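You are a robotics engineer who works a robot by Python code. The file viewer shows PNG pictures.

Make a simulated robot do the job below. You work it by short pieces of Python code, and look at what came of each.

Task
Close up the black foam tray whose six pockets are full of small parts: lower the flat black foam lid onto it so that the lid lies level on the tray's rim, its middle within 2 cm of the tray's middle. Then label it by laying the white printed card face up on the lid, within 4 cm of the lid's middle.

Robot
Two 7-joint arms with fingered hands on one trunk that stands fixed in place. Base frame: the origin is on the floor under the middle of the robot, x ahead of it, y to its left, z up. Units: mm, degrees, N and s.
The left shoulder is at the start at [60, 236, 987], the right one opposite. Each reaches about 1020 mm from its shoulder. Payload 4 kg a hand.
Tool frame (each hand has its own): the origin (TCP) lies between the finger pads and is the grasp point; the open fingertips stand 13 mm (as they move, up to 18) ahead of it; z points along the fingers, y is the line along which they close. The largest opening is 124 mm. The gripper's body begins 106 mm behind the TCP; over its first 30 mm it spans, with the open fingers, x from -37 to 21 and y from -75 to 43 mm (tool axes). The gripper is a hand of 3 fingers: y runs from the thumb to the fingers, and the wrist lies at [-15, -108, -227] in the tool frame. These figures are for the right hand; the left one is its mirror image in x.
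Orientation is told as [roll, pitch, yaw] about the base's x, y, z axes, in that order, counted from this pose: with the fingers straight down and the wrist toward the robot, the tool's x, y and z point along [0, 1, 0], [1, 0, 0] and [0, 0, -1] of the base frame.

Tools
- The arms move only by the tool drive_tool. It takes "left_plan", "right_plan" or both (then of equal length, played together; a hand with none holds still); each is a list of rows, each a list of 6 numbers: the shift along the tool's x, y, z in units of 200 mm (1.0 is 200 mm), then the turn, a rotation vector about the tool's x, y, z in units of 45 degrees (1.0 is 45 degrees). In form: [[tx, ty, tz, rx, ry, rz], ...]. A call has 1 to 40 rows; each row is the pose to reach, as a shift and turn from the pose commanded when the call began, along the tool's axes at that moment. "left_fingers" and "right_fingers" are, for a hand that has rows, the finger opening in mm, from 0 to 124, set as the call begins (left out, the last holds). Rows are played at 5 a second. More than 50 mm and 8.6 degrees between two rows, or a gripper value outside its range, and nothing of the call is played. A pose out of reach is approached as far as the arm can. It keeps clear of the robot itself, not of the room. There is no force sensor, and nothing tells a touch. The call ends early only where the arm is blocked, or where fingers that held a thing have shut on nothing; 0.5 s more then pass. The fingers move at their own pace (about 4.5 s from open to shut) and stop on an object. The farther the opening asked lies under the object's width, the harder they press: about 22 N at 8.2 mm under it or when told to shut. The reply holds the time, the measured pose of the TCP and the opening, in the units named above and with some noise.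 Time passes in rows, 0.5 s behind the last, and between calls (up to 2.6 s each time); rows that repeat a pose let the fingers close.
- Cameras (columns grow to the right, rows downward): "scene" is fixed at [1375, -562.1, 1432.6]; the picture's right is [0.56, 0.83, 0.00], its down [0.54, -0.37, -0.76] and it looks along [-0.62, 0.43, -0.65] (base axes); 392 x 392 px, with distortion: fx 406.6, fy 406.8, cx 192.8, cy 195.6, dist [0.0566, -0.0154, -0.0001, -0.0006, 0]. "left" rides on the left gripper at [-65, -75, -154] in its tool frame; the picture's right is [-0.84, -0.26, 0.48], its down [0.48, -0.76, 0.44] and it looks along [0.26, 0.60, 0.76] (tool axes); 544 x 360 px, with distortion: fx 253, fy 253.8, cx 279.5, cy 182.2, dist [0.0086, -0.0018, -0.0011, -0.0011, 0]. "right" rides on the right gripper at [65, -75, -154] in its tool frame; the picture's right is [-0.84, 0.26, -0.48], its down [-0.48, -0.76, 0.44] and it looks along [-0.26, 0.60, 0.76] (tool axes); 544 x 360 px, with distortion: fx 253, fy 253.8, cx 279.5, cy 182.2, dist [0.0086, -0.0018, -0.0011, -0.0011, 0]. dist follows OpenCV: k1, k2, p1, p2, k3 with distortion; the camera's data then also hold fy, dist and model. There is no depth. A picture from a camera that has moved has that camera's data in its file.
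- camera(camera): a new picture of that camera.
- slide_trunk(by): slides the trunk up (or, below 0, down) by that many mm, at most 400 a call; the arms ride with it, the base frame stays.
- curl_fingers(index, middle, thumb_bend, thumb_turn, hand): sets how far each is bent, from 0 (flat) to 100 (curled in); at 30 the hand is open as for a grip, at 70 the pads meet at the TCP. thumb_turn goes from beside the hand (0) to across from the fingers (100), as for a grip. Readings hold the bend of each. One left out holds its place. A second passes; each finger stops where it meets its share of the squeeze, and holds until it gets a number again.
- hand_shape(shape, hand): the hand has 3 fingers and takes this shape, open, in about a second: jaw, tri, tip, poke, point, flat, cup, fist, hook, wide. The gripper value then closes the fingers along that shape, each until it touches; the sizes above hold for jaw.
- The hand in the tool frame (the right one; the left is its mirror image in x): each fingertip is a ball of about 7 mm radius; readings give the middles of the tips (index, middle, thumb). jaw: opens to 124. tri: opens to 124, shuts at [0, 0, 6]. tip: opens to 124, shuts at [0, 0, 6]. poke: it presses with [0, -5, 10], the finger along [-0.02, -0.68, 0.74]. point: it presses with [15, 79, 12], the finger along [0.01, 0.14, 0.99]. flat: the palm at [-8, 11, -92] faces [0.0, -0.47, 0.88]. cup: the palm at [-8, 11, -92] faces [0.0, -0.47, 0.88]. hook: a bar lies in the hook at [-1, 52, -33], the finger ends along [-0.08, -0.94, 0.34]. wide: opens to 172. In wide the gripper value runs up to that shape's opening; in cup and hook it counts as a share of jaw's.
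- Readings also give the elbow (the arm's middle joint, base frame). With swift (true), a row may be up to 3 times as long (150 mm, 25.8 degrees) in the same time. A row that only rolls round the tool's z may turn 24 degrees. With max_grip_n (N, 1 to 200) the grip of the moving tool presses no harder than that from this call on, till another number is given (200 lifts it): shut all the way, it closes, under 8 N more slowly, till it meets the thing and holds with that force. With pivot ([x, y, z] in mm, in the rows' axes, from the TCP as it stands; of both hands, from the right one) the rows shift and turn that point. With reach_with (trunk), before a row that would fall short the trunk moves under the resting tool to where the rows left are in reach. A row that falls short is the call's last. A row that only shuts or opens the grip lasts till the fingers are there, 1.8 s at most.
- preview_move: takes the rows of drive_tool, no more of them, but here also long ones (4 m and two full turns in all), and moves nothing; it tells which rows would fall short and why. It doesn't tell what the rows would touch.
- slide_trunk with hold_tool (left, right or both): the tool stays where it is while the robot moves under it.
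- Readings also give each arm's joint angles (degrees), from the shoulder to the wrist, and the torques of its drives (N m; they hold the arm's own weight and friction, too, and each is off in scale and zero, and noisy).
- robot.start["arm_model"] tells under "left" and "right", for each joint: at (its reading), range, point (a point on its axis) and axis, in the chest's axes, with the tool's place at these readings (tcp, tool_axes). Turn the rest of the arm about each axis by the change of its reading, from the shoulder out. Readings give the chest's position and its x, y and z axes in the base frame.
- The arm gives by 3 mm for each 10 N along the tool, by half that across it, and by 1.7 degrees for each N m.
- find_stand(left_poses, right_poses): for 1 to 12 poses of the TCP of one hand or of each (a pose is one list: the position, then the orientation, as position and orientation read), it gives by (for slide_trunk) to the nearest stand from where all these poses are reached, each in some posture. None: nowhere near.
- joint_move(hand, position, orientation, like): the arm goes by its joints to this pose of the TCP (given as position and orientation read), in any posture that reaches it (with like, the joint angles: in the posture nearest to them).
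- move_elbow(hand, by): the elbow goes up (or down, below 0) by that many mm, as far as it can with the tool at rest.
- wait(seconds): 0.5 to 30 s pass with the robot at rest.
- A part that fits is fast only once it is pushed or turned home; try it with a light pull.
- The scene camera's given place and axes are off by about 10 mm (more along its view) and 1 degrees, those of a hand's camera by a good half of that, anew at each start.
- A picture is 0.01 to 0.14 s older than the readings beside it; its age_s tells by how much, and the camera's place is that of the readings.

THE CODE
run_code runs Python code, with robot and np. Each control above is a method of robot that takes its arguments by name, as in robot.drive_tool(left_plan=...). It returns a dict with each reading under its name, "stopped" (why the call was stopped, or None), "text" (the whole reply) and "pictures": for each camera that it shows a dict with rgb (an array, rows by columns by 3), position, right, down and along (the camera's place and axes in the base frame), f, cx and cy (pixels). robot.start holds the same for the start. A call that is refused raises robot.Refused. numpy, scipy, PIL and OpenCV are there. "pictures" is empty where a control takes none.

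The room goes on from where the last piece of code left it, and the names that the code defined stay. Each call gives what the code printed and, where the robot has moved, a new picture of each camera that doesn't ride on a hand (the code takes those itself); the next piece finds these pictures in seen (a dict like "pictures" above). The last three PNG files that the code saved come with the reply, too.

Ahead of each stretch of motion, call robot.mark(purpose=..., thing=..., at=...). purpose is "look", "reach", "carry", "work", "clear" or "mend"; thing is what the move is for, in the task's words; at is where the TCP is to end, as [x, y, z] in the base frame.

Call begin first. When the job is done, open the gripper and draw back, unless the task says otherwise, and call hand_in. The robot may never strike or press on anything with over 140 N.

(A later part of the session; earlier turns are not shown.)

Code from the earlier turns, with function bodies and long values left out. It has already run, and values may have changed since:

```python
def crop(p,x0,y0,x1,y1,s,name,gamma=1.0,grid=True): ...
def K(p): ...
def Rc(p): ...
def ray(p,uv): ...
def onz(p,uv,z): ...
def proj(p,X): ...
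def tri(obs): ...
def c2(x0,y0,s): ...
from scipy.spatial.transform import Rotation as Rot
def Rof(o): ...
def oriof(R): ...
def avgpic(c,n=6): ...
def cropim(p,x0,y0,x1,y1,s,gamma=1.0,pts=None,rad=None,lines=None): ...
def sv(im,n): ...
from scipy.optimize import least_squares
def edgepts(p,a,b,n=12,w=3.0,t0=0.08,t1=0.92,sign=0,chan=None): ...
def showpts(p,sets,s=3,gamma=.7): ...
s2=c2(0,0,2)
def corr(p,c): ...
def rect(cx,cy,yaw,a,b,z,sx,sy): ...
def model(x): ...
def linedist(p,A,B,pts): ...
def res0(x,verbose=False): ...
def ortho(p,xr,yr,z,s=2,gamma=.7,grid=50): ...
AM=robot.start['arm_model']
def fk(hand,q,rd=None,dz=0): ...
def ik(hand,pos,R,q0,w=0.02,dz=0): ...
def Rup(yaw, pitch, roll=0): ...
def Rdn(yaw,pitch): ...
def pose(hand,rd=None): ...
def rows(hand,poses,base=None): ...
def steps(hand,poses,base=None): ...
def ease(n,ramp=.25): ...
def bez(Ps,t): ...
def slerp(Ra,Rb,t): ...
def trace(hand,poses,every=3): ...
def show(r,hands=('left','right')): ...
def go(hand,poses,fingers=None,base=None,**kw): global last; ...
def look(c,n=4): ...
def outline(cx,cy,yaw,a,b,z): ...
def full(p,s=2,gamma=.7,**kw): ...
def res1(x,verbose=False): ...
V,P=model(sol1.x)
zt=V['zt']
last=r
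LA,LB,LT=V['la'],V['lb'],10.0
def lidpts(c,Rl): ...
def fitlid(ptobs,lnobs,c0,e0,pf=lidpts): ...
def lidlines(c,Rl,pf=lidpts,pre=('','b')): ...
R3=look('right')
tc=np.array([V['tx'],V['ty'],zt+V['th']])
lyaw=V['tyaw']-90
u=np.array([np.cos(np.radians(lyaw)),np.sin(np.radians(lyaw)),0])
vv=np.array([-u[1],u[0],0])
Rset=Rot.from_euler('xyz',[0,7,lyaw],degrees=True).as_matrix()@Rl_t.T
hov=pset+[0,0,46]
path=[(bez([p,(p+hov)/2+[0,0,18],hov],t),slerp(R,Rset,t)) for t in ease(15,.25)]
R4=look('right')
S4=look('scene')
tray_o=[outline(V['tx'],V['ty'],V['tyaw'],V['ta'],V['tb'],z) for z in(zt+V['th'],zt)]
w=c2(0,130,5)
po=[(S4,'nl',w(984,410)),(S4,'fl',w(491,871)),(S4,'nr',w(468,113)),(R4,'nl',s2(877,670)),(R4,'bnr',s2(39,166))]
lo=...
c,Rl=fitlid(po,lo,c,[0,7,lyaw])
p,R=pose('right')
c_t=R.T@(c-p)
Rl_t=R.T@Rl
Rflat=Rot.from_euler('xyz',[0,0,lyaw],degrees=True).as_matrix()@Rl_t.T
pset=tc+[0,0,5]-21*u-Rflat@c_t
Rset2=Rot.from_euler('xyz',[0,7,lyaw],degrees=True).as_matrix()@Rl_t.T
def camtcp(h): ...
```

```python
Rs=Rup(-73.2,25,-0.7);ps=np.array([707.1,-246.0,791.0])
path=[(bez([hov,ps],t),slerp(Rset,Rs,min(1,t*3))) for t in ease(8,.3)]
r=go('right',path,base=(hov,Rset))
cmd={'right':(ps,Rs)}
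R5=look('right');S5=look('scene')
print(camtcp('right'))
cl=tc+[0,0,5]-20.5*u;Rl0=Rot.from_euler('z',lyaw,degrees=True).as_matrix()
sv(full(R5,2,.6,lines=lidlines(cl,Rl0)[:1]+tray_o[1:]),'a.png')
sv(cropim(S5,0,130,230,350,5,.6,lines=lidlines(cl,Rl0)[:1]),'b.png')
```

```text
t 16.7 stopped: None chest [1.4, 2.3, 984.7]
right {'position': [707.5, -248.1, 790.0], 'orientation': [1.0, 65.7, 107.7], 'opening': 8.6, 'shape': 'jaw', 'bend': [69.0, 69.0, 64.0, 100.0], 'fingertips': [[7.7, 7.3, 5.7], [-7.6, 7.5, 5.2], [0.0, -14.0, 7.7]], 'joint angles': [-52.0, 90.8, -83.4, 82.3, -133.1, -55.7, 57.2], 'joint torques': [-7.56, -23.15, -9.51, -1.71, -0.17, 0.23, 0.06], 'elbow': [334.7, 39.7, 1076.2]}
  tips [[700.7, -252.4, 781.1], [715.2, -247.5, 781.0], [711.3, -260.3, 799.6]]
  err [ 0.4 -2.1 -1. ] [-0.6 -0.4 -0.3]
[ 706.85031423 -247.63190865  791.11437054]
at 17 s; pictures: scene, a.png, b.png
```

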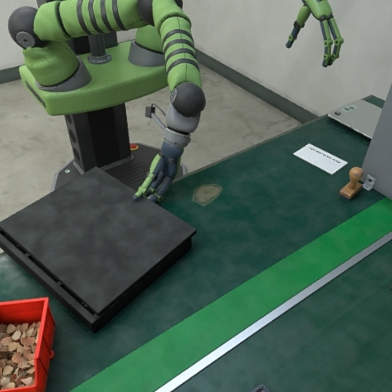

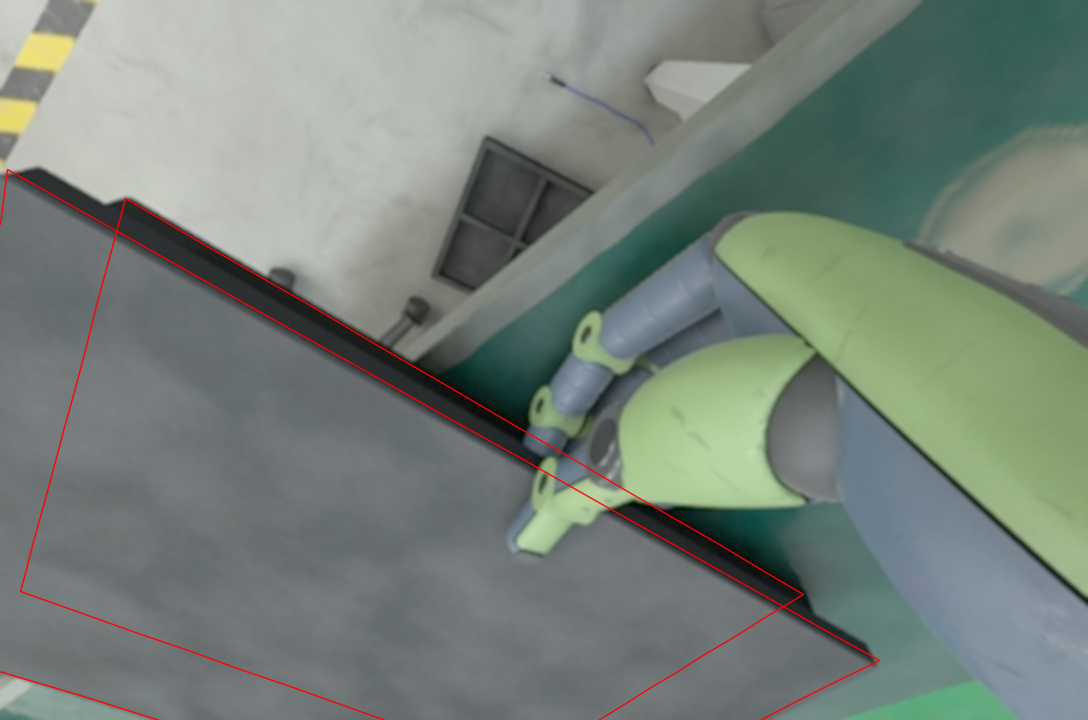

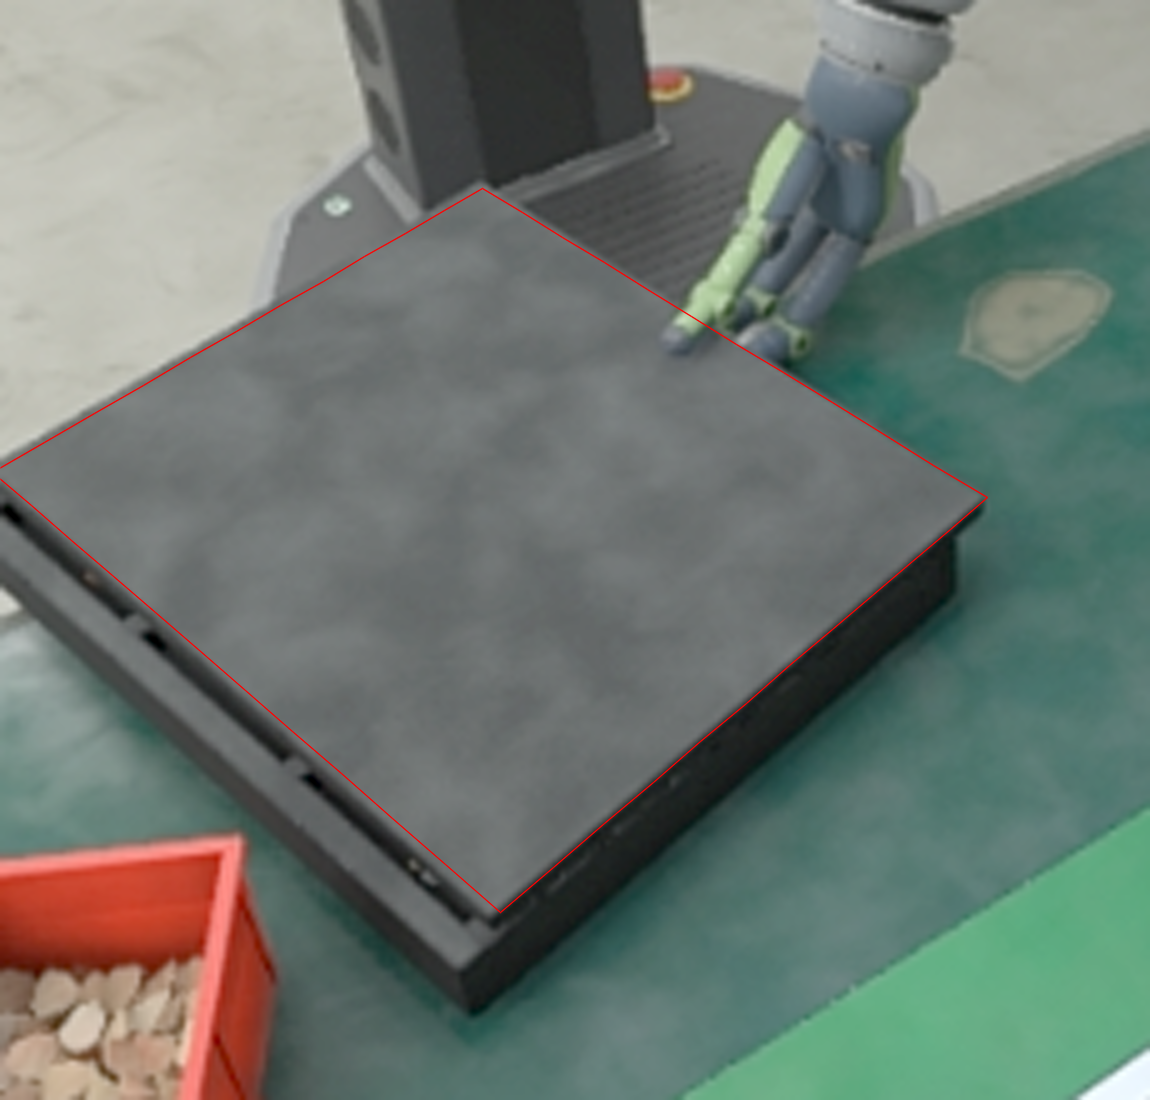

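```python
robot.mark(purpose='clear',thing='flat black foam lid',at=(ps-22*u).round().tolist())
r=go('right',[cmd['right']],24,base=cmd['right'])
R6=look('right');S6=look('scene')
print(camtcp('right'))
sv(full(R6,2,.6,lines=lidlines(cl,Rl0)[:1]+tray_o[1:],pts=R6['right_tips'],rad=7),'a.png')
sv(cropim(S6,0,130,230,350,5,.6),'b.png')
```

```text
t 18.4 stopped: None chest [0.9, 0.7, 986.4]
right {'position': [709.9, -250.8, 794.4], 'orientation': [0.3, 64.4, 107.4], 'opening': 25.4, 'shape': 'jaw', 'bend': [62.0, 64.0, 62.0, 100.0], 'fingertips': [[7.8, 19.6, 5.1], [-9.1, 17.9, 3.8], [0.2, -19.7, 7.6]], 'joint angles': [-51.7, 89.6, -83.1, 82.4, -132.9, -56.0, 56.2], 'joint torques': [-8.31, -19.18, -2.75, -2.91, 1.59, -0.85, 0.16], 'elbow': [338.9, 36.2, 1083.2]}
  tips [[701.3, -249.4, 774.5], [717.3, -244.0, 776.6], [714.3, -265.5, 808.9]]
  err [ 2.8 -4.8  3.4] [ 0.7 -0.3  0. ]
[ 706.58714601 -250.49829033  793.97521229]
at 18 s; pictures: scene, a.png, b.png
```

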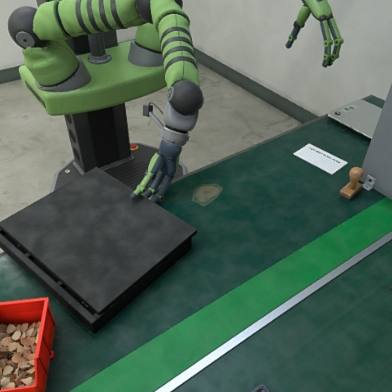

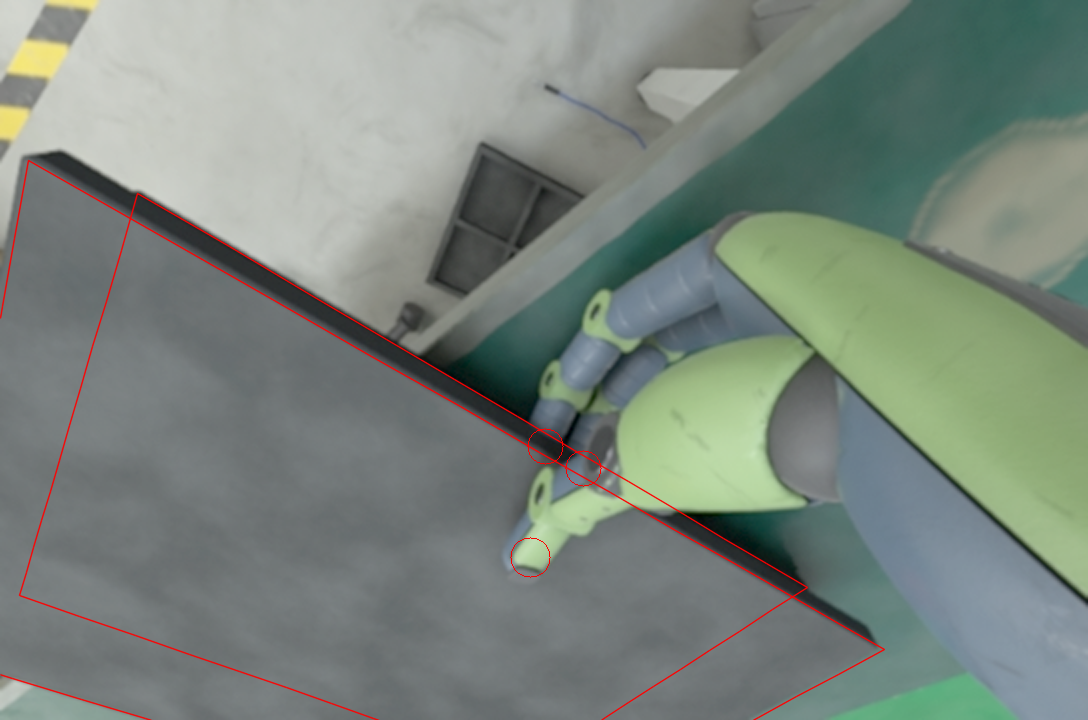

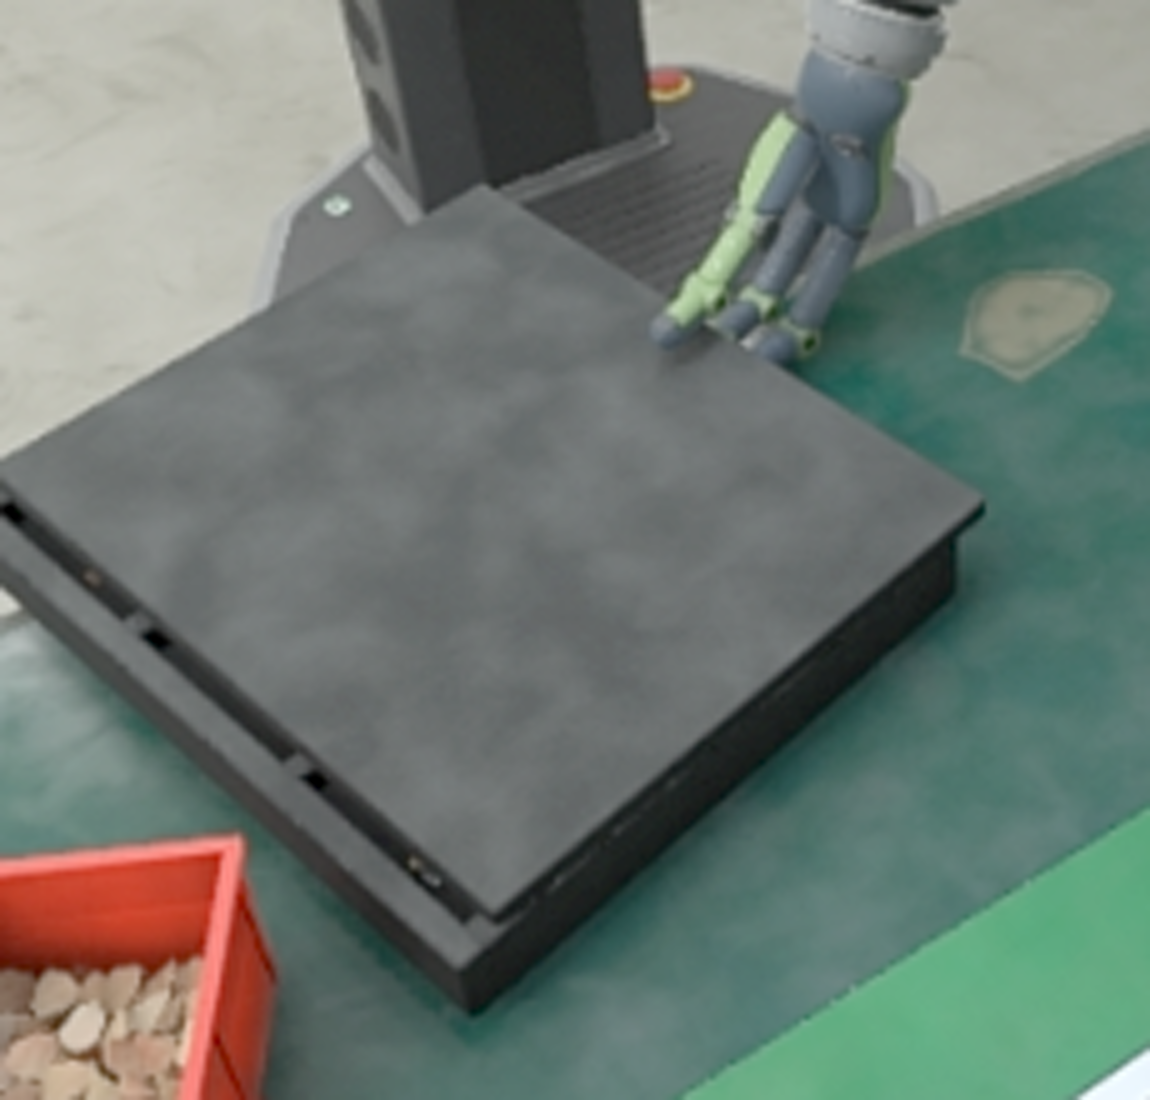

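```python
def jac(hand,q,rd=None):
    rd=rd or last
    m=AM[hand];R=np.eye(3);t=np.zeros(3);pts=[];ax=[]
    for i in range(7):
        p=np.array(m['point'][i]);a=np.array(m['axis'][i]);pts.append(R@p+t);ax.append(R@a)
        Ri=Rot.from_rotvec(a/np.linalg.norm(a)*np.radians(q[i]-m['at'][i])).as_matrix()
        t=t+R@(p-Ri@p);R=R@Ri
    C=np.array(rd['chest axes']).T;c=np.array(rd['chest position'])
    return np.array(pts)@C.T+c,np.array(ax)@C.T
def force(hand,dtau,X):
    pts,ax=jac(hand,last[hand+'_joint angles']);J=np.cross(ax,(X-pts)/1000);W=1/np.array([1,1,1,.7,.15,.15,.1])
    F=np.linalg.lstsq(J*W[:,None],-np.array(dtau)*W,rcond=None)[0];return F.round(1),(J@F+dtau).round(2)
dt=np.array(last['right_joint torques'])-[-7.56, -23.15, -9.51, -1.71, -0.17, 0.23, 0.06]
p,R=pose('right')
for X in([0,19,5],[0,42,-10],[0,55,-40],[0,50,-90]):
    print(X,(p+R@X).round(),force('right',dt,p+R@X))
w=c2(0,130,5)
for a,b in(((767,305),(549,380)),):
    X,e=tri([(S6,w(*a)),(R6,s2(*b))]);print(X,(R.T@(X-p)).round(1),e)
sv(cropim(S6,120,150,190,220,12,.6,pts=np.vstack([R6['right_tips'],p+R@[-12,34,-10],p+R@[-14,46,-41]]),rad=7),'a.png')
L6=look('left');sv(full(L6,2),'b.png')
sv(np.hstack([cropim(S4,120,140,190,210,8,.6),cropim(S6,120,150,190,220,8,.6)]),'c.png')
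```

```text
[0, 19, 5] [ 709. -247.  775.] (array([ 0.5, -4.8,  9.1]), array([ 0.11,  0.71,  0.82, -0.8 , -0.1 , -0.  ,  0.04]))
[0, 42, -10] [ 702. -225.  761.] (array([ 0.6, -5. ,  9.4]), array([ 0.18,  0.51,  0.69, -0.81, -0.09, -0.01,  0.01]))
[0, 55, -40] [ 692. -194.  762.] (array([ 0.9, -5.8, 10. ]), array([ 0.49,  0.08,  0.4 , -0.74, -0.05, -0.02, -0.03]))
[0, 50, -90] [ 680. -153.  788.] (array([ 1.6, -7.6, 10.8]), array([ 1.38, -0.66, -0.1 , -0.48,  0.07, -0.04, -0.06]))
[ 683.6 -213.8  781.8] [ 14.2  30.  -33.4] [14.4, 14.4]
at 18 s; pictures: a.png, b.png, c.png
```

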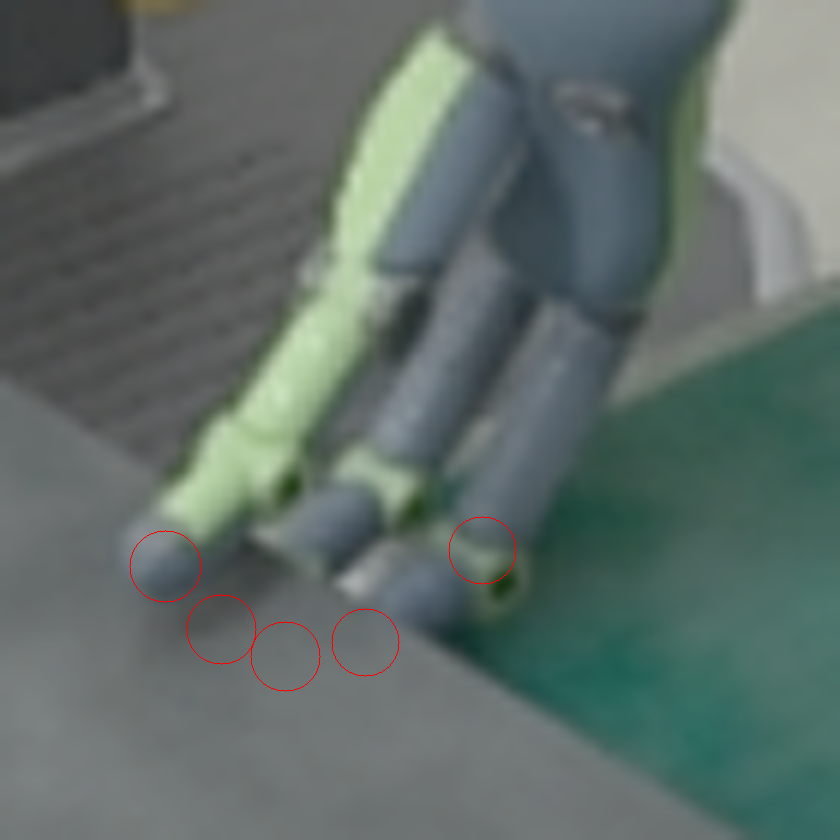

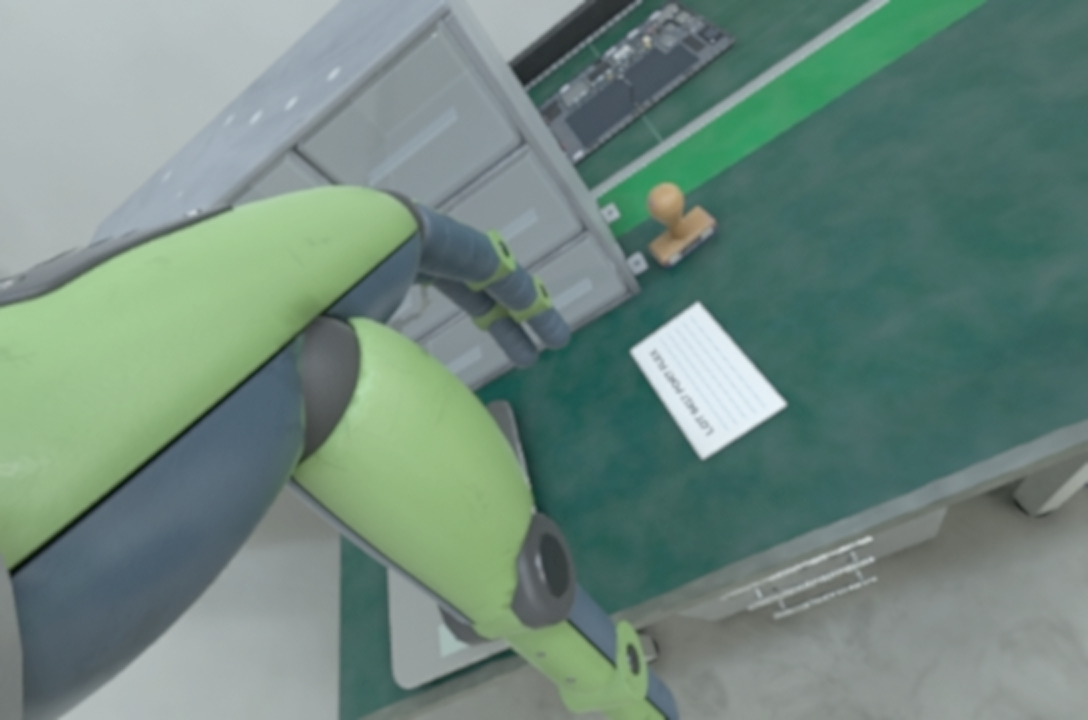

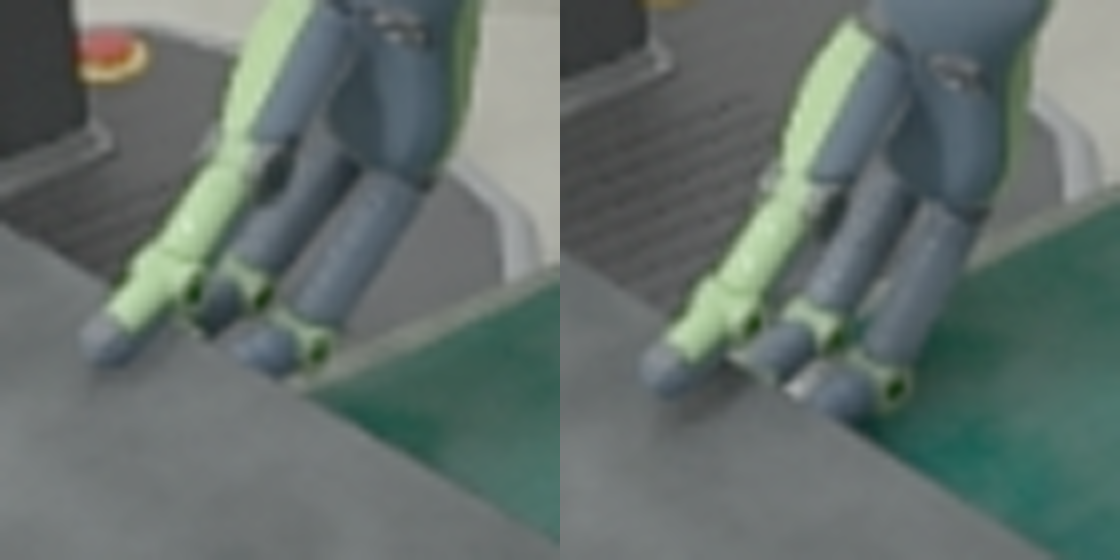

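```python
def fitflat(ptobs,x0,z,pf=lidpts):
    def f(x):
        d=pf(np.r_[x[:2],z],Rot.from_euler('z',x[2],degrees=True).as_matrix())
        return np.concatenate([proj(p,d[k])[0]-uv for p,k,uv in ptobs])
    s=least_squares(f,x0);print('flat fit',s.x.round(1),'res',s.fun.round(1));return s.x
xl=fitflat([(S6,'nl',w(986,501)),(S6,'fl',w(493,912)),(S6,'nr',w(483,183)),(R6,'nl',s2(880,648)),(R6,'bnr',s2(60,149)),(R6,'nr',s2(23,157))],[739,-368,lyaw],tc[2]+5)
d=np.r_[xl[:2],tc[2]]-tc;print('offset along u, v',d@u,d@vv)
tipT=np.array([-0.4,19,4.6])
def tippose(s,z,pitch,yaw,roll=0,side=0):
    R=Rup(yaw,pitch,roll);X=tc+s*u+side*vv;X[2]=z;return X-R@tipT,R
X=ps+Rs@tipT;print('cmd tip',(X-tc)@u,(X-tc)@vv,X[2])
sd_=float(d@vv)
key=[(-144.5,775,28,-73.6),(-149,775,32,-74.4),(-157,775,34,-75.2),(-164,776.5,34,-75.6),(-167,782,34,-75.6),(-165.5,787.5,34,-75.6),(-162.5,788.3,34,-75.6)]
path=[tippose(*k,side=sd_) for k in key]
push=[tippose(-162.5+22*t,788.3,34,-75.6,side=sd_) for t in np.cumsum([3,4,4.5,4.5,4,2])/22]
print(steps('right',path+push,cmd['right']))
robot.mark(purpose='work',thing='flat black foam lid',at=push[-1][0].round().tolist())
r=go('right',path+push,base=cmd['right']);cmd['right']=push[-1]
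R7=look('right');S7=look('scene')
print(camtcp('right'),push[-1][0])
cl=tc+[0,0,5]
sv(full(R7,2,.6,lines=lidlines(cl,Rl0)[:1]+tray_o[1:],pts=R7['right_tips'],rad=7),'a.png')
sv(cropim(S7,0,130,230,350,5,.6),'b.png')
```

```text
flat fit [ 737.5 -368.6  -75.8] res [-0.5 -0.7  0.3 -0.3 -0.3  0.8  0.1  0.7 -0.3  0.6  0.4 -0.7]
offset along u, v -20.21183073241108 -1.5578531927896349
cmd tip -150.39504512221862 -0.4581658334072011 771.8329642201996
(np.float64(7.6), np.float64(4.1), 13)
t 21.5 stopped: None chest [1.7, 0.8, 985.7]
right {'position': [709.3, -260.1, 806.5], 'orientation': [-0.2, 56.0, 104.1], 'opening': 25.0, 'shape': 'jaw', 'bend': [62.0, 62.0, 62.0, 100.0], 'fingertips': [[7.8, 19.6, 5.1], [-8.8, 18.7, 4.7], [0.2, -19.7, 7.6]], 'joint angles': [-48.0, 83.6, -82.0, 80.2, -131.4, -61.2, 54.3], 'joint torques': [-7.4, -23.2, -9.74, -3.52, -0.54, 0.61, -0.06], 'elbow': [354.2, 1.3, 1115.0]}
  tips [[700.1, -255.5, 787.4], [716.2, -251.6, 788.4], [713.4, -276.9, 818.6]]
  err [ 0.4 -1.3 -0.1] [ 0.  -0.1 -0.1]
[ 708.60232736 -259.80034986  806.73387616] [ 708.85271768 -258.80748288  806.62400123]
at 22 s; pictures: scene, a.png, b.png
```

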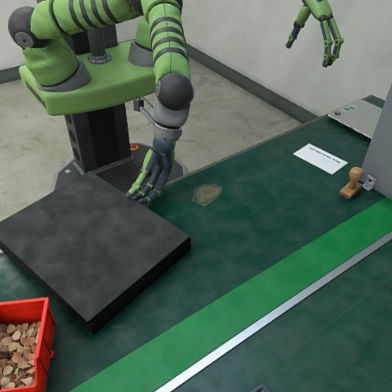

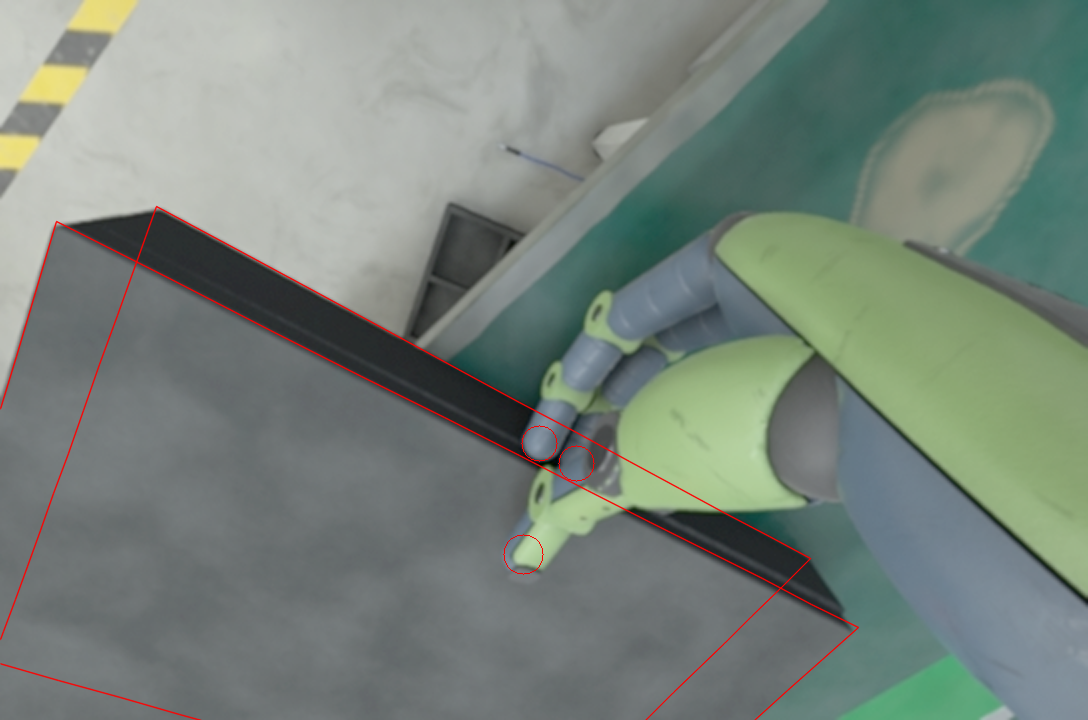

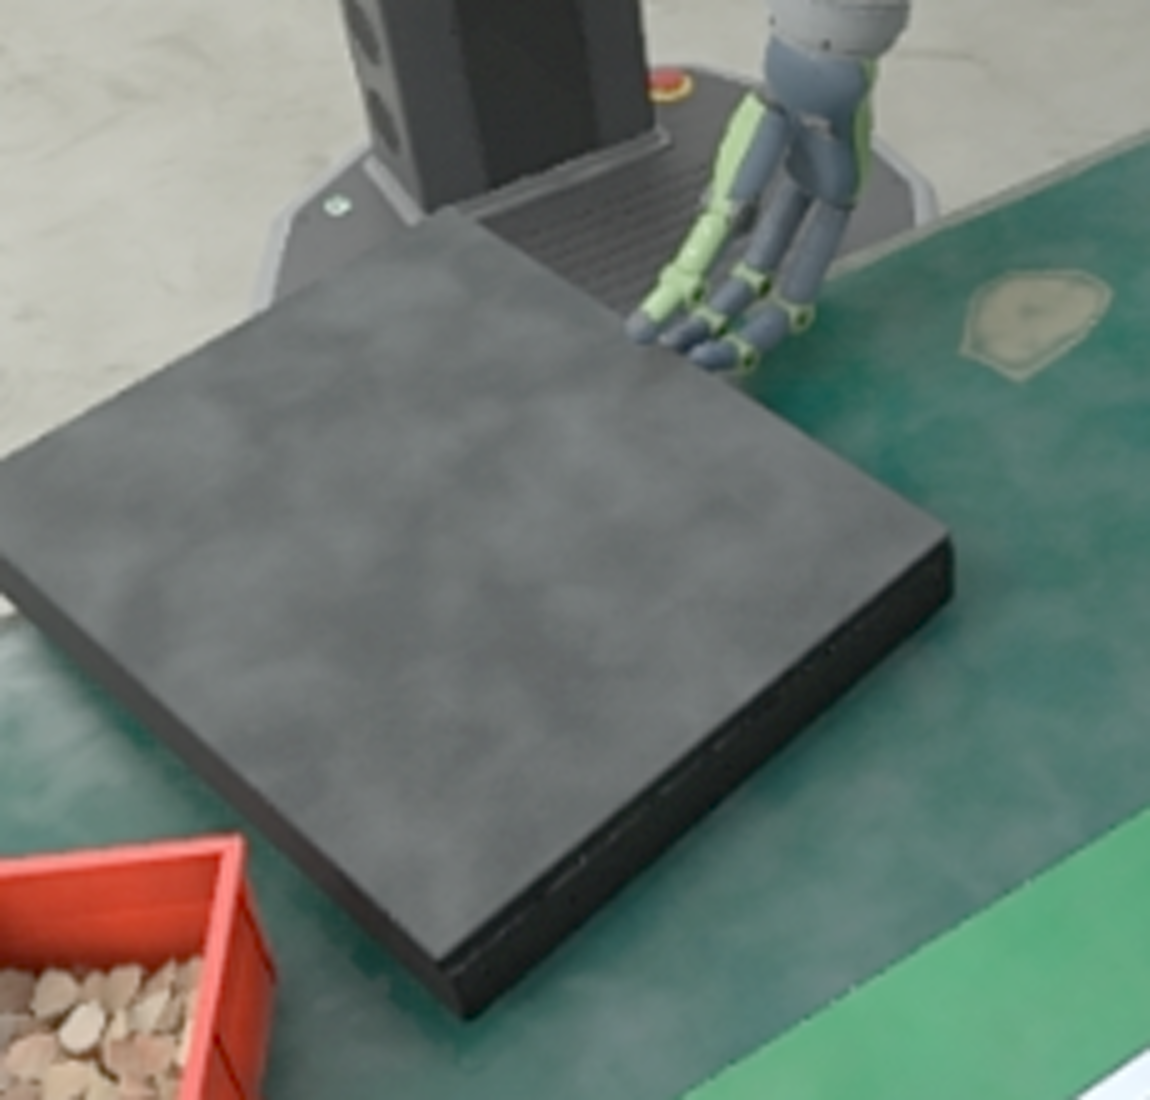

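```python
xl=fitflat([(S7,'nl',w(949,530)),(S7,'fl',w(443,962)),(S7,'nr',w(445,205)),(R7,'nl',s2(855,629)),(R7,'nr',s2(55,223))],[744,-388,lyaw],tc[2]+5)
def traypts(c,Rl): return {k:v-[0,0,5] for k,v in lidpts(c,Rl).items()}
xt=fitflat([(S7,'nl',w(955,591)),(S7,'fl',w(468,1021)),(R7,'nr',s2(156,209)),(R7,'nl',s2(809,559))],[744,-388,lyaw],zt,pf=traypts)
print('lid-tray',xl-xt,'tray moved',xt[:2]-tc[:2])
p0,Ra=cmd['right'];pw=np.array([668,-165,822.]);Rw=Rup(-58,31)
path=[(bez([p0,p0-45*u+[0,0,6],pw],t),slerp(Ra,Rw,t*t)) for t in ease(6,.3)]
print(steps('right',path,cmd['right']))
robot.mark(purpose='clear',thing='flat black foam lid',at=pw.tolist())
r=go('right',path,base=cmd['right']);cmd['right']=path[-1]
tipL=np.array([0,68.7,4.85])
def ltip(X,yaw,pitch=96):
    R=Rdn(yaw,pitch);return np.array(X,float)-R@tipL,R
cc0=np.array([V['cx'],V['cy'],756.0])
pl0,Rl_0=pose('left');pe,Re=ltip(cc0,7.8)
pathL=[(bez([pl0,pe+[-10,5,120],pe+[0,0,14]],t),slerp(Rl_0,Re,t)) for t in ease(9,.25)]
drag=[ltip(bez([cc0,[683,165,756]],t),7.8*(1-t)) for t in ease(14,.25)]
trace('left',pathL+drag,4)
print(robot.preview_move(left_plan=rows('left',pathL+drag))['text'])
```

```text
flat fit [ 743.8 -389.5  -75.9] res [ 0.5 -0.6  0.4 -1.5  0.8  0.5 -0.4  0.8 -0.1  0.2]
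flat fit [ 744.6 -388.7  -75.6] res [-0.   0.4  0.6 -0.1 -0.1 -0.2 -0.1  0.4]
lid-tray [-0.78799095 -0.8186692  -0.30045464] tray moved [ 0.52873737 -0.93727335]
(np.float64(25.3), np.float64(5.9), 6)
t 24.2 stopped: None chest [1.6, 0.9, 985.7]
right {'position': [668.5, -167.1, 820.7], 'orientation': [0.1, 59.2, 121.8], 'opening': 24.7, 'shape': 'jaw', 'bend': [62.0, 62.0, 62.0, 100.0], 'fingertips': [[7.8, 19.6, 5.1], [-8.8, 18.7, 4.7], [0.2, -19.7, 7.6]], 'joint angles': [-64.2, 82.4, -78.9, 94.3, -131.4, -52.0, 42.5], 'joint torques': [-7.43, -21.92, -9.43, -3.34, -0.27, 0.33, -0.01], 'elbow': [267.9, 69.1, 1146.7]}
  tips [[658.9, -166.4, 801.3], [673.1, -157.8, 802.2], [677.1, -181.3, 833.7]]
  err [ 0.5 -2.1 -1.3] [-0.2 -0.1 -0.3]
0 [663. 308. 984.] [-10.  16. -12. 100. -27.  28.  12.] 0.0 [ 207.  349. 1340.]
4 [721. 271. 872.] [-13.  33. -17.  94. -29.  21.  23.] 0.0 [ 306.  303. 1293.]
8 [741. 259. 782.] [-13.  45. -21.  90. -28.  17.  29.] 0.0 [ 361.  274. 1246.]
12 [714. 238. 768.] [-17.  44. -24.  97. -29.  12.  31.] 0.0 [ 353.  257. 1256.]
16 [666. 203. 768.] [-26.  42. -30. 107. -30.   6.  34.] 0.0 [ 330.  226. 1280.]
20 [622. 170. 768.] [-35.  41. -36. 115. -29.   2.  36.] 0.0 [ 307.  194. 1297.]
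22 [615. 165. 768.] [-37.  41. -37. 116. -29.   1.  37.] 0.0 [ 303.  189. 1299.]
every row is in reach
left fingertips at the last pose, as now bent (base frame): [[683.0, 156.0, 756.0], [683.0, 173.0, 756.0], [546.0, 164.0, 773.0]]
at 24 s; pictures: scene
```

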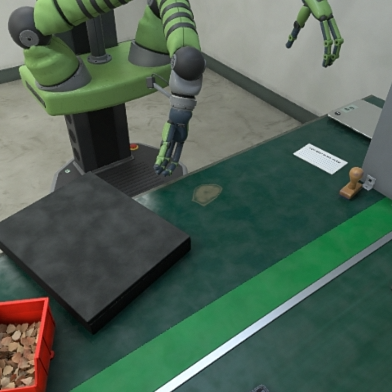

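```python
for yc,cy_ in((165,0),(200,0),(200,15)):
    p0,Ra=cmd['right'];Rp=Rup(cy_,14)
    pa=[(bez([p0,[600,-50,830],[560,yc,770],[585,yc,751]],t),slerp(Ra,Rp,t)) for t in ease(14,.25)]+[(np.array([628,yc,751.]),Rp)]
    Rq=Rup(-75.6,50);pq=tc-55*u+[0,0,85]
    pb=[(bez([[628,yc,751],[628,yc,860],pq+[-30,100,20],pq],t),slerp(Rp,Rq,t)) for t in ease(18,.25)]+[(pq-[0,0,55],Rq)]
    print(yc,cy_);trace('right',pa+pb,4)
    print(robot.preview_move(right_plan=rows('right',pa+pb,cmd['right']))['text'])
```

```text
165 0
0 [ 665. -160.  822.] [ -65.   82.  -79.   95. -131.  -52.   42.] 0.0 [ 263.   70. 1146.]
4 [614. -38. 813.] [ -81.   83.  -72.  104. -129.  -41.   36.] 0.0 [ 157.  116. 1151.]
8 [579. 112. 777.] [ -92.   87.  -63.  103. -126.  -29.   31.] 0.0 [  81.  140. 1123.]
12 [584. 165. 752.] [ -88.   83.  -51.  104. -127.  -11.   16.] 0.0 [ 102.  130. 1143.]
16 [628. 164. 761.] [ -84.   85.  -55.   97. -128.  -16.   17.] 0.0 [ 133.  129. 1133.]
20 [642.  87. 824.] [ -82.   81.  -66.   96. -130.  -34.   29.] 0.0 [ 147.  112. 1164.]
24 [678. -98. 865.] [ -68.   72.  -74.   96. -132.  -48.   32.] 0.0 [ 236.   45. 1210.]
28 [ 717. -281.  873.] [ -44.   68.  -78.   80. -134.  -65.   39.] 0.0 [ 353.  -63. 1197.]
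32 [ 730. -335.  868.] [ -33.   69.  -78.   68. -133.  -75.   47.] 0.0 [ 394. -116. 1170.]
33 [ 730. -335.  813.] [ -32.   72.  -75.   70. -131.  -70.   46.] 0.0 [ 404. -111. 1148.]
every row is in reach
right fingertips at the last pose, as now bent (base frame): [[720.0, -327.0, 797.0], [737.0, -323.0, 797.0], [736.0, -356.0, 820.0]]
200 0
0 [ 665. -160.  822.] [ -65.   82.  -79.   95. -131.  -52.   42.] 0.0 [ 263.   70. 1146.]
4 [614. -30. 813.] [ -82.   84.  -72.  103. -129.  -42.   37.] 0.0 [ 155.  118. 1148.]
8 [579. 139. 777.] [ -93.   90.  -64.   98. -127.  -33.   35.] 0.0 [  76.  146. 1106.]
12 [584. 200. 752.] [ -91.   88.  -55.   98. -127.  -17.   21.] 0.0 [  85.  144. 1112.]
16 [628. 199. 761.] [ -86.   89.  -58.   91. -128.  -21.   22.] 0.0 [ 121.  142. 1105.]
20 [642. 115. 824.] [ -83.   84.  -67.   92. -130.  -38.   32.] 0.0 [ 142.  122. 1146.]
24 [678. -84. 865.] [ -69.   73.  -74.   95. -131.  -49.   33.] 0.0 [ 233.   53. 1203.]
28 [ 717. -280.  873.] [ -45.   69.  -79.   80. -133.  -66.   39.] 0.0 [ 353.  -60. 1195.]
32 [ 730. -335.  868.] [ -34.   70.  -78.   68. -133.  -75.   47.] 0.0 [ 394. -115. 1169.]
33 [ 730. -335.  813.] [ -32.   73.  -76.   70. -130.  -70.   45.] 0.0 [ 404. -110. 1147.]
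every row is in reach
right fingertips at the last pose, as now bent (base frame): [[720.0, -327.0, 797.0], [737.0, -323.0, 797.0], [736.0, -356.0, 820.0]]
200 15
0 [ 665. -160.  822.] [ -65.   82.  -79.   95. -131.  -52.   42.] 0.0 [ 262.   70. 1146.]
4 [614. -30. 813.] [ -82.   81.  -70.  106. -128.  -37.   31.] 0.0 [ 154.  110. 1166.]
8 [579. 139. 777.] [ -90.   81.  -57.  105. -125.  -20.   19.] 0.0 [  95.  124. 1159.]
12 [584. 200. 752.] [ -77.   72.  -37.  106. -136.    4.    1.] 0.0 [ 172.   83. 1201.]
16 [628. 199. 761.] [ -74.   74.  -40.   99. -136.   -2.    2.] 0.0 [ 190.   84. 1189.]
20 [642. 115. 824.] [ -80.   73.  -57.   98. -133.  -25.   19.] 0.0 [ 162.   85. 1204.]
24 [678. -84. 865.] [ -68.   66.  -69.   98. -135.  -42.   27.] 0.0 [ 233.   24. 1237.]
28 [ 717. -280.  873.] [ -44.   65.  -75.   81. -137.  -63.   39.] 0.0 [ 348.  -73. 1211.]
32 [ 730. -335.  868.] [ -33.   68.  -75.   68. -136.  -73.   48.] 0.0 [ 392. -123. 1178.]
33 [ 730. -335.  813.] [ -32.   71.  -72.   70. -134.  -68.   47.] 0.0 [ 403. -119. 1156.]
every row is in reach
right fingertips at the last pose, as now bent (base frame): [[720.0, -327.0, 797.0], [737.0, -323.0, 797.0], [736.0, -356.0, 820.0]]
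at 24 s; pictures: scene
```

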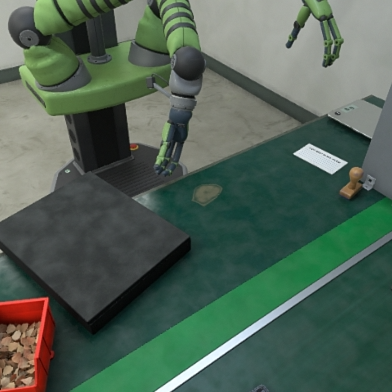

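```python
pl0=camtcp('left');print(pl0,pose('left')[0]);Rl_0=Rof([0,0.2,0])
pathL=[(bez([pl0,pe+[-10,5,120],pe+[0,0,12]],t),slerp(Rl_0,Re,t)) for t in ease(10,.3)]
print(steps('left',pathL,(pl0,Rl_0)))
robot.mark(purpose='reach',thing='white printed card',at=pe.round().tolist())
r=go('left',pathL,base=(pl0,Rl_0));cmd['left']=pathL[-1];tau_free=np.array(r['left_joint torques'])
L8=look('left');S8=look('scene');print(camtcp('left'),cmd['left'][0])
card_o=[outline(V['cx'],V['cy'],V['cyaw'],V['ca'],V['cb'],zt+.5)]
sv(full(L8,2,.8,lines=card_o,pts=L8['left_tips'],rad=7),'a.png')
sv(cropim(S8,260,90,380,200,8,.8,lines=card_o,pts=L8['left_tips'],rad=7),'b.png')
```

```text
[658.96158757 310.73112043 991.12592827] [658.5 311.2 991. ]
(np.float64(35.1), np.float64(1.4), 10)
t 27.3 stopped: None chest [2.0, 0.6, 985.7]
left {'position': [741.6, 258.5, 780.9], 'orientation': [-0.2, 5.8, 7.5], 'opening': 123.7, 'shape': 'jaw', 'bend': [30.0, 30.0, 30.0, 98.0], 'fingertips': [[-8.7, 68.8, 4.7], [8.8, 68.6, 5.0], [-0.1, -69.3, 2.3]], 'joint angles': [-12.9, 44.1, -20.7, 91.3, -28.3, 16.0, 29.0], 'joint torques': [-8.18, -22.44, 1.64, -6.59, -0.11, -0.44, 0.0], 'elbow': [359.1, 273.7, 1249.8]}
  tips [[810.1, 258.7, 769.3], [807.6, 276.0, 769.0], [673.0, 249.4, 785.6]]
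  err [ 0.2 -0.2  0.9] [-0.2 -0.2 -0.3]
[741.01154967 257.71559479 780.28435116] [741.38841266 258.65332859 780.00453662]
at 27 s; pictures: scene, a.png, b.png
```

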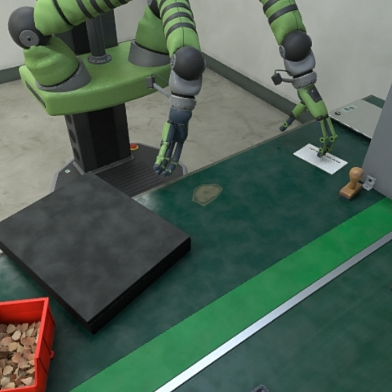

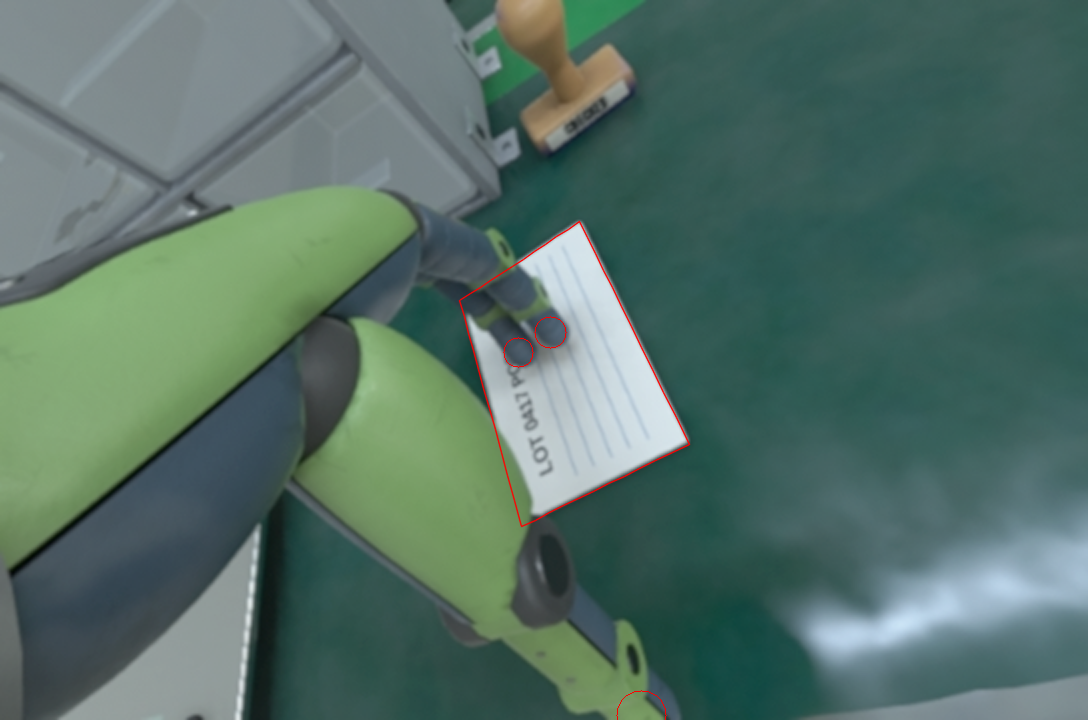

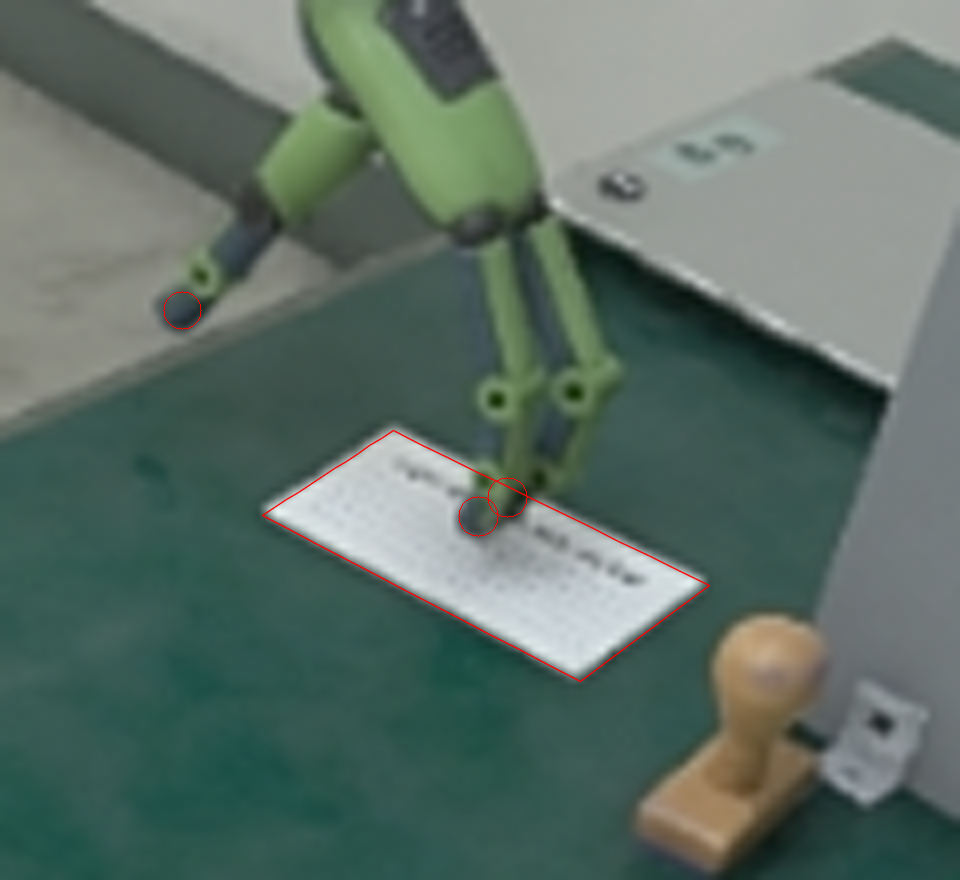

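```python
path=[ltip([cc0[0],cc0[1],z],7.8) for z in(762.5,758,756.2)]
r=go('left',path,base=cmd['left']);cmd['left']=path[-1]
print(force('left',np.array(r['left_joint torques'])-tau_free,cc0),camtcp('left'),cmd['left'][0])
L9=look('left');sv(cropim(L9,220,100,360,270,6,.9),'a.png')
```

```text
t 28.1 stopped: None chest [1.7, 0.6, 985.9]
left {'position': [741.6, 258.4, 771.6], 'orientation': [-0.3, 5.4, 7.6], 'opening': 122.8, 'shape': 'jaw', 'bend': [30.0, 31.0, 30.0, 98.0], 'fingertips': [[-8.7, 68.8, 4.7], [9.1, 67.6, 4.7], [-0.1, -69.3, 2.3]], 'joint angles': [-13.1, 45.0, -21.5, 91.6, -28.4, 14.3, 29.5], 'joint torques': [-7.19, -19.14, 1.76, -5.35, -0.08, -0.16, -0.01], 'elbow': [361.5, 272.9, 1244.8]}
  tips [[810.2, 258.8, 760.5], [806.7, 276.2, 760.5], [673.0, 249.1, 775.8]]
  err [ 0.2 -0.3  3.4] [-0.2 -0.6 -0.2]
(array([-2. ,  0.2,  5.3]), array([-0.  ,  0.09,  0.13, -0.15, -0.01,  0.01,  0.01])) [740.72441246 257.78311985 771.28860836] [741.38841266 258.65332859 768.20453662]
at 28 s; pictures: scene, a.png
```

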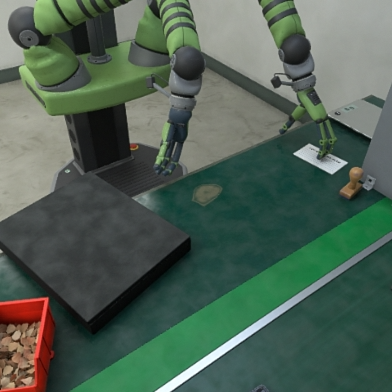

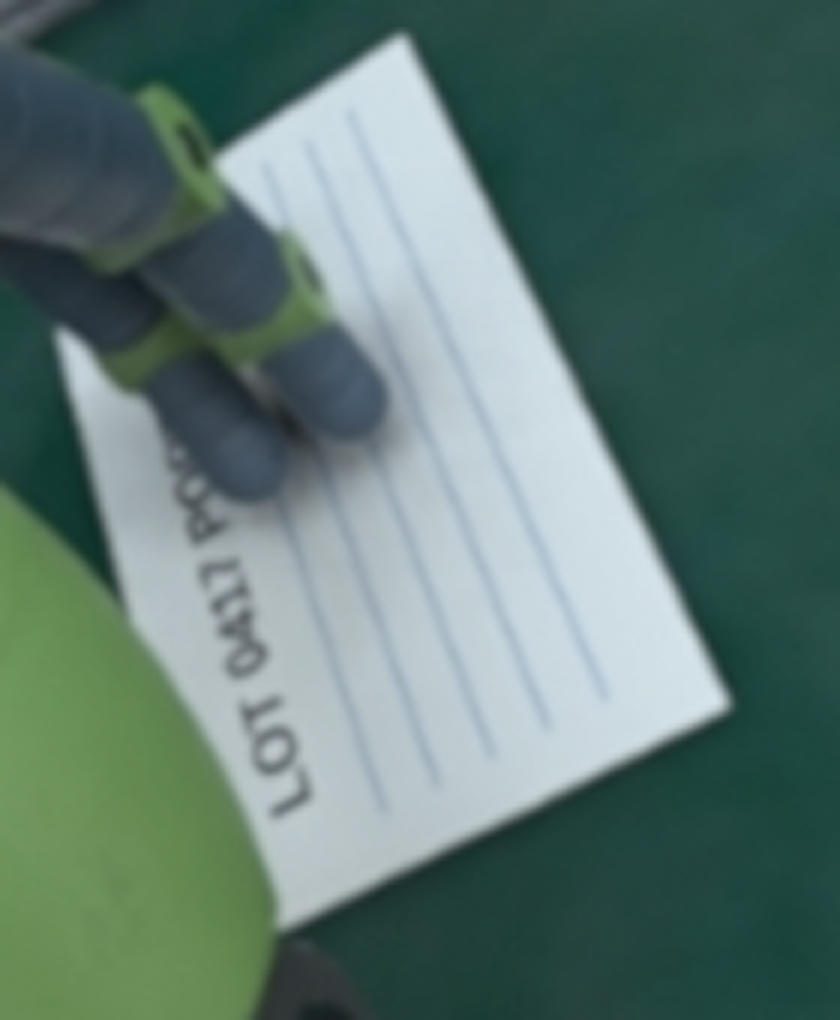

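```python
drag=[ltip(bez([[cc0[0],cc0[1],756.8],[679,185,756.8]],t),7.8+10.2*t) for t in ease(13,.25)]
print(steps('left',drag,cmd['left']))
robot.mark(purpose='work',thing='white printed card',at=drag[-1][0].round().tolist())
r=go('left',drag,base=cmd['left']);cmd['left']=drag[-1]
L10=look('left');S10=look('scene')
card_o=[outline(679,185,18,V['ca'],V['cb'],zt+1)]
sv(full(L10,2,.8,lines=card_o),'a.png')
sv(cropim(S10,200,80,340,200,8,.8,lines=card_o),'b.png')
```

```text
(np.float64(16.3), np.float64(1.0), 13)
t 31.2 stopped: None chest [1.7, 0.3, 985.5]
left {'position': [612.6, 160.7, 769.8], 'orientation': [0.0, 5.6, 17.7], 'opening': 123.3, 'shape': 'jaw', 'bend': [30.0, 30.0, 30.0, 98.0], 'fingertips': [[-8.7, 68.8, 4.7], [8.9, 71.0, 5.0], [-0.1, -69.3, 2.3]], 'joint angles': [-48.7, 47.7, -48.5, 116.1, -21.2, 4.4, 51.7], 'joint torques': [-5.31, -16.93, -1.67, -4.18, -0.1, -0.13, -0.2], 'elbow': [288.8, 118.5, 1291.3]}
  tips [[680.0, 173.1, 758.4], [676.7, 190.5, 757.9], [546.7, 139.6, 774.3]]
  err [-1.9 -3.3  1. ] [ 0.1 -0.4 -0.3]
at 31 s; pictures: scene, a.png, b.png
```

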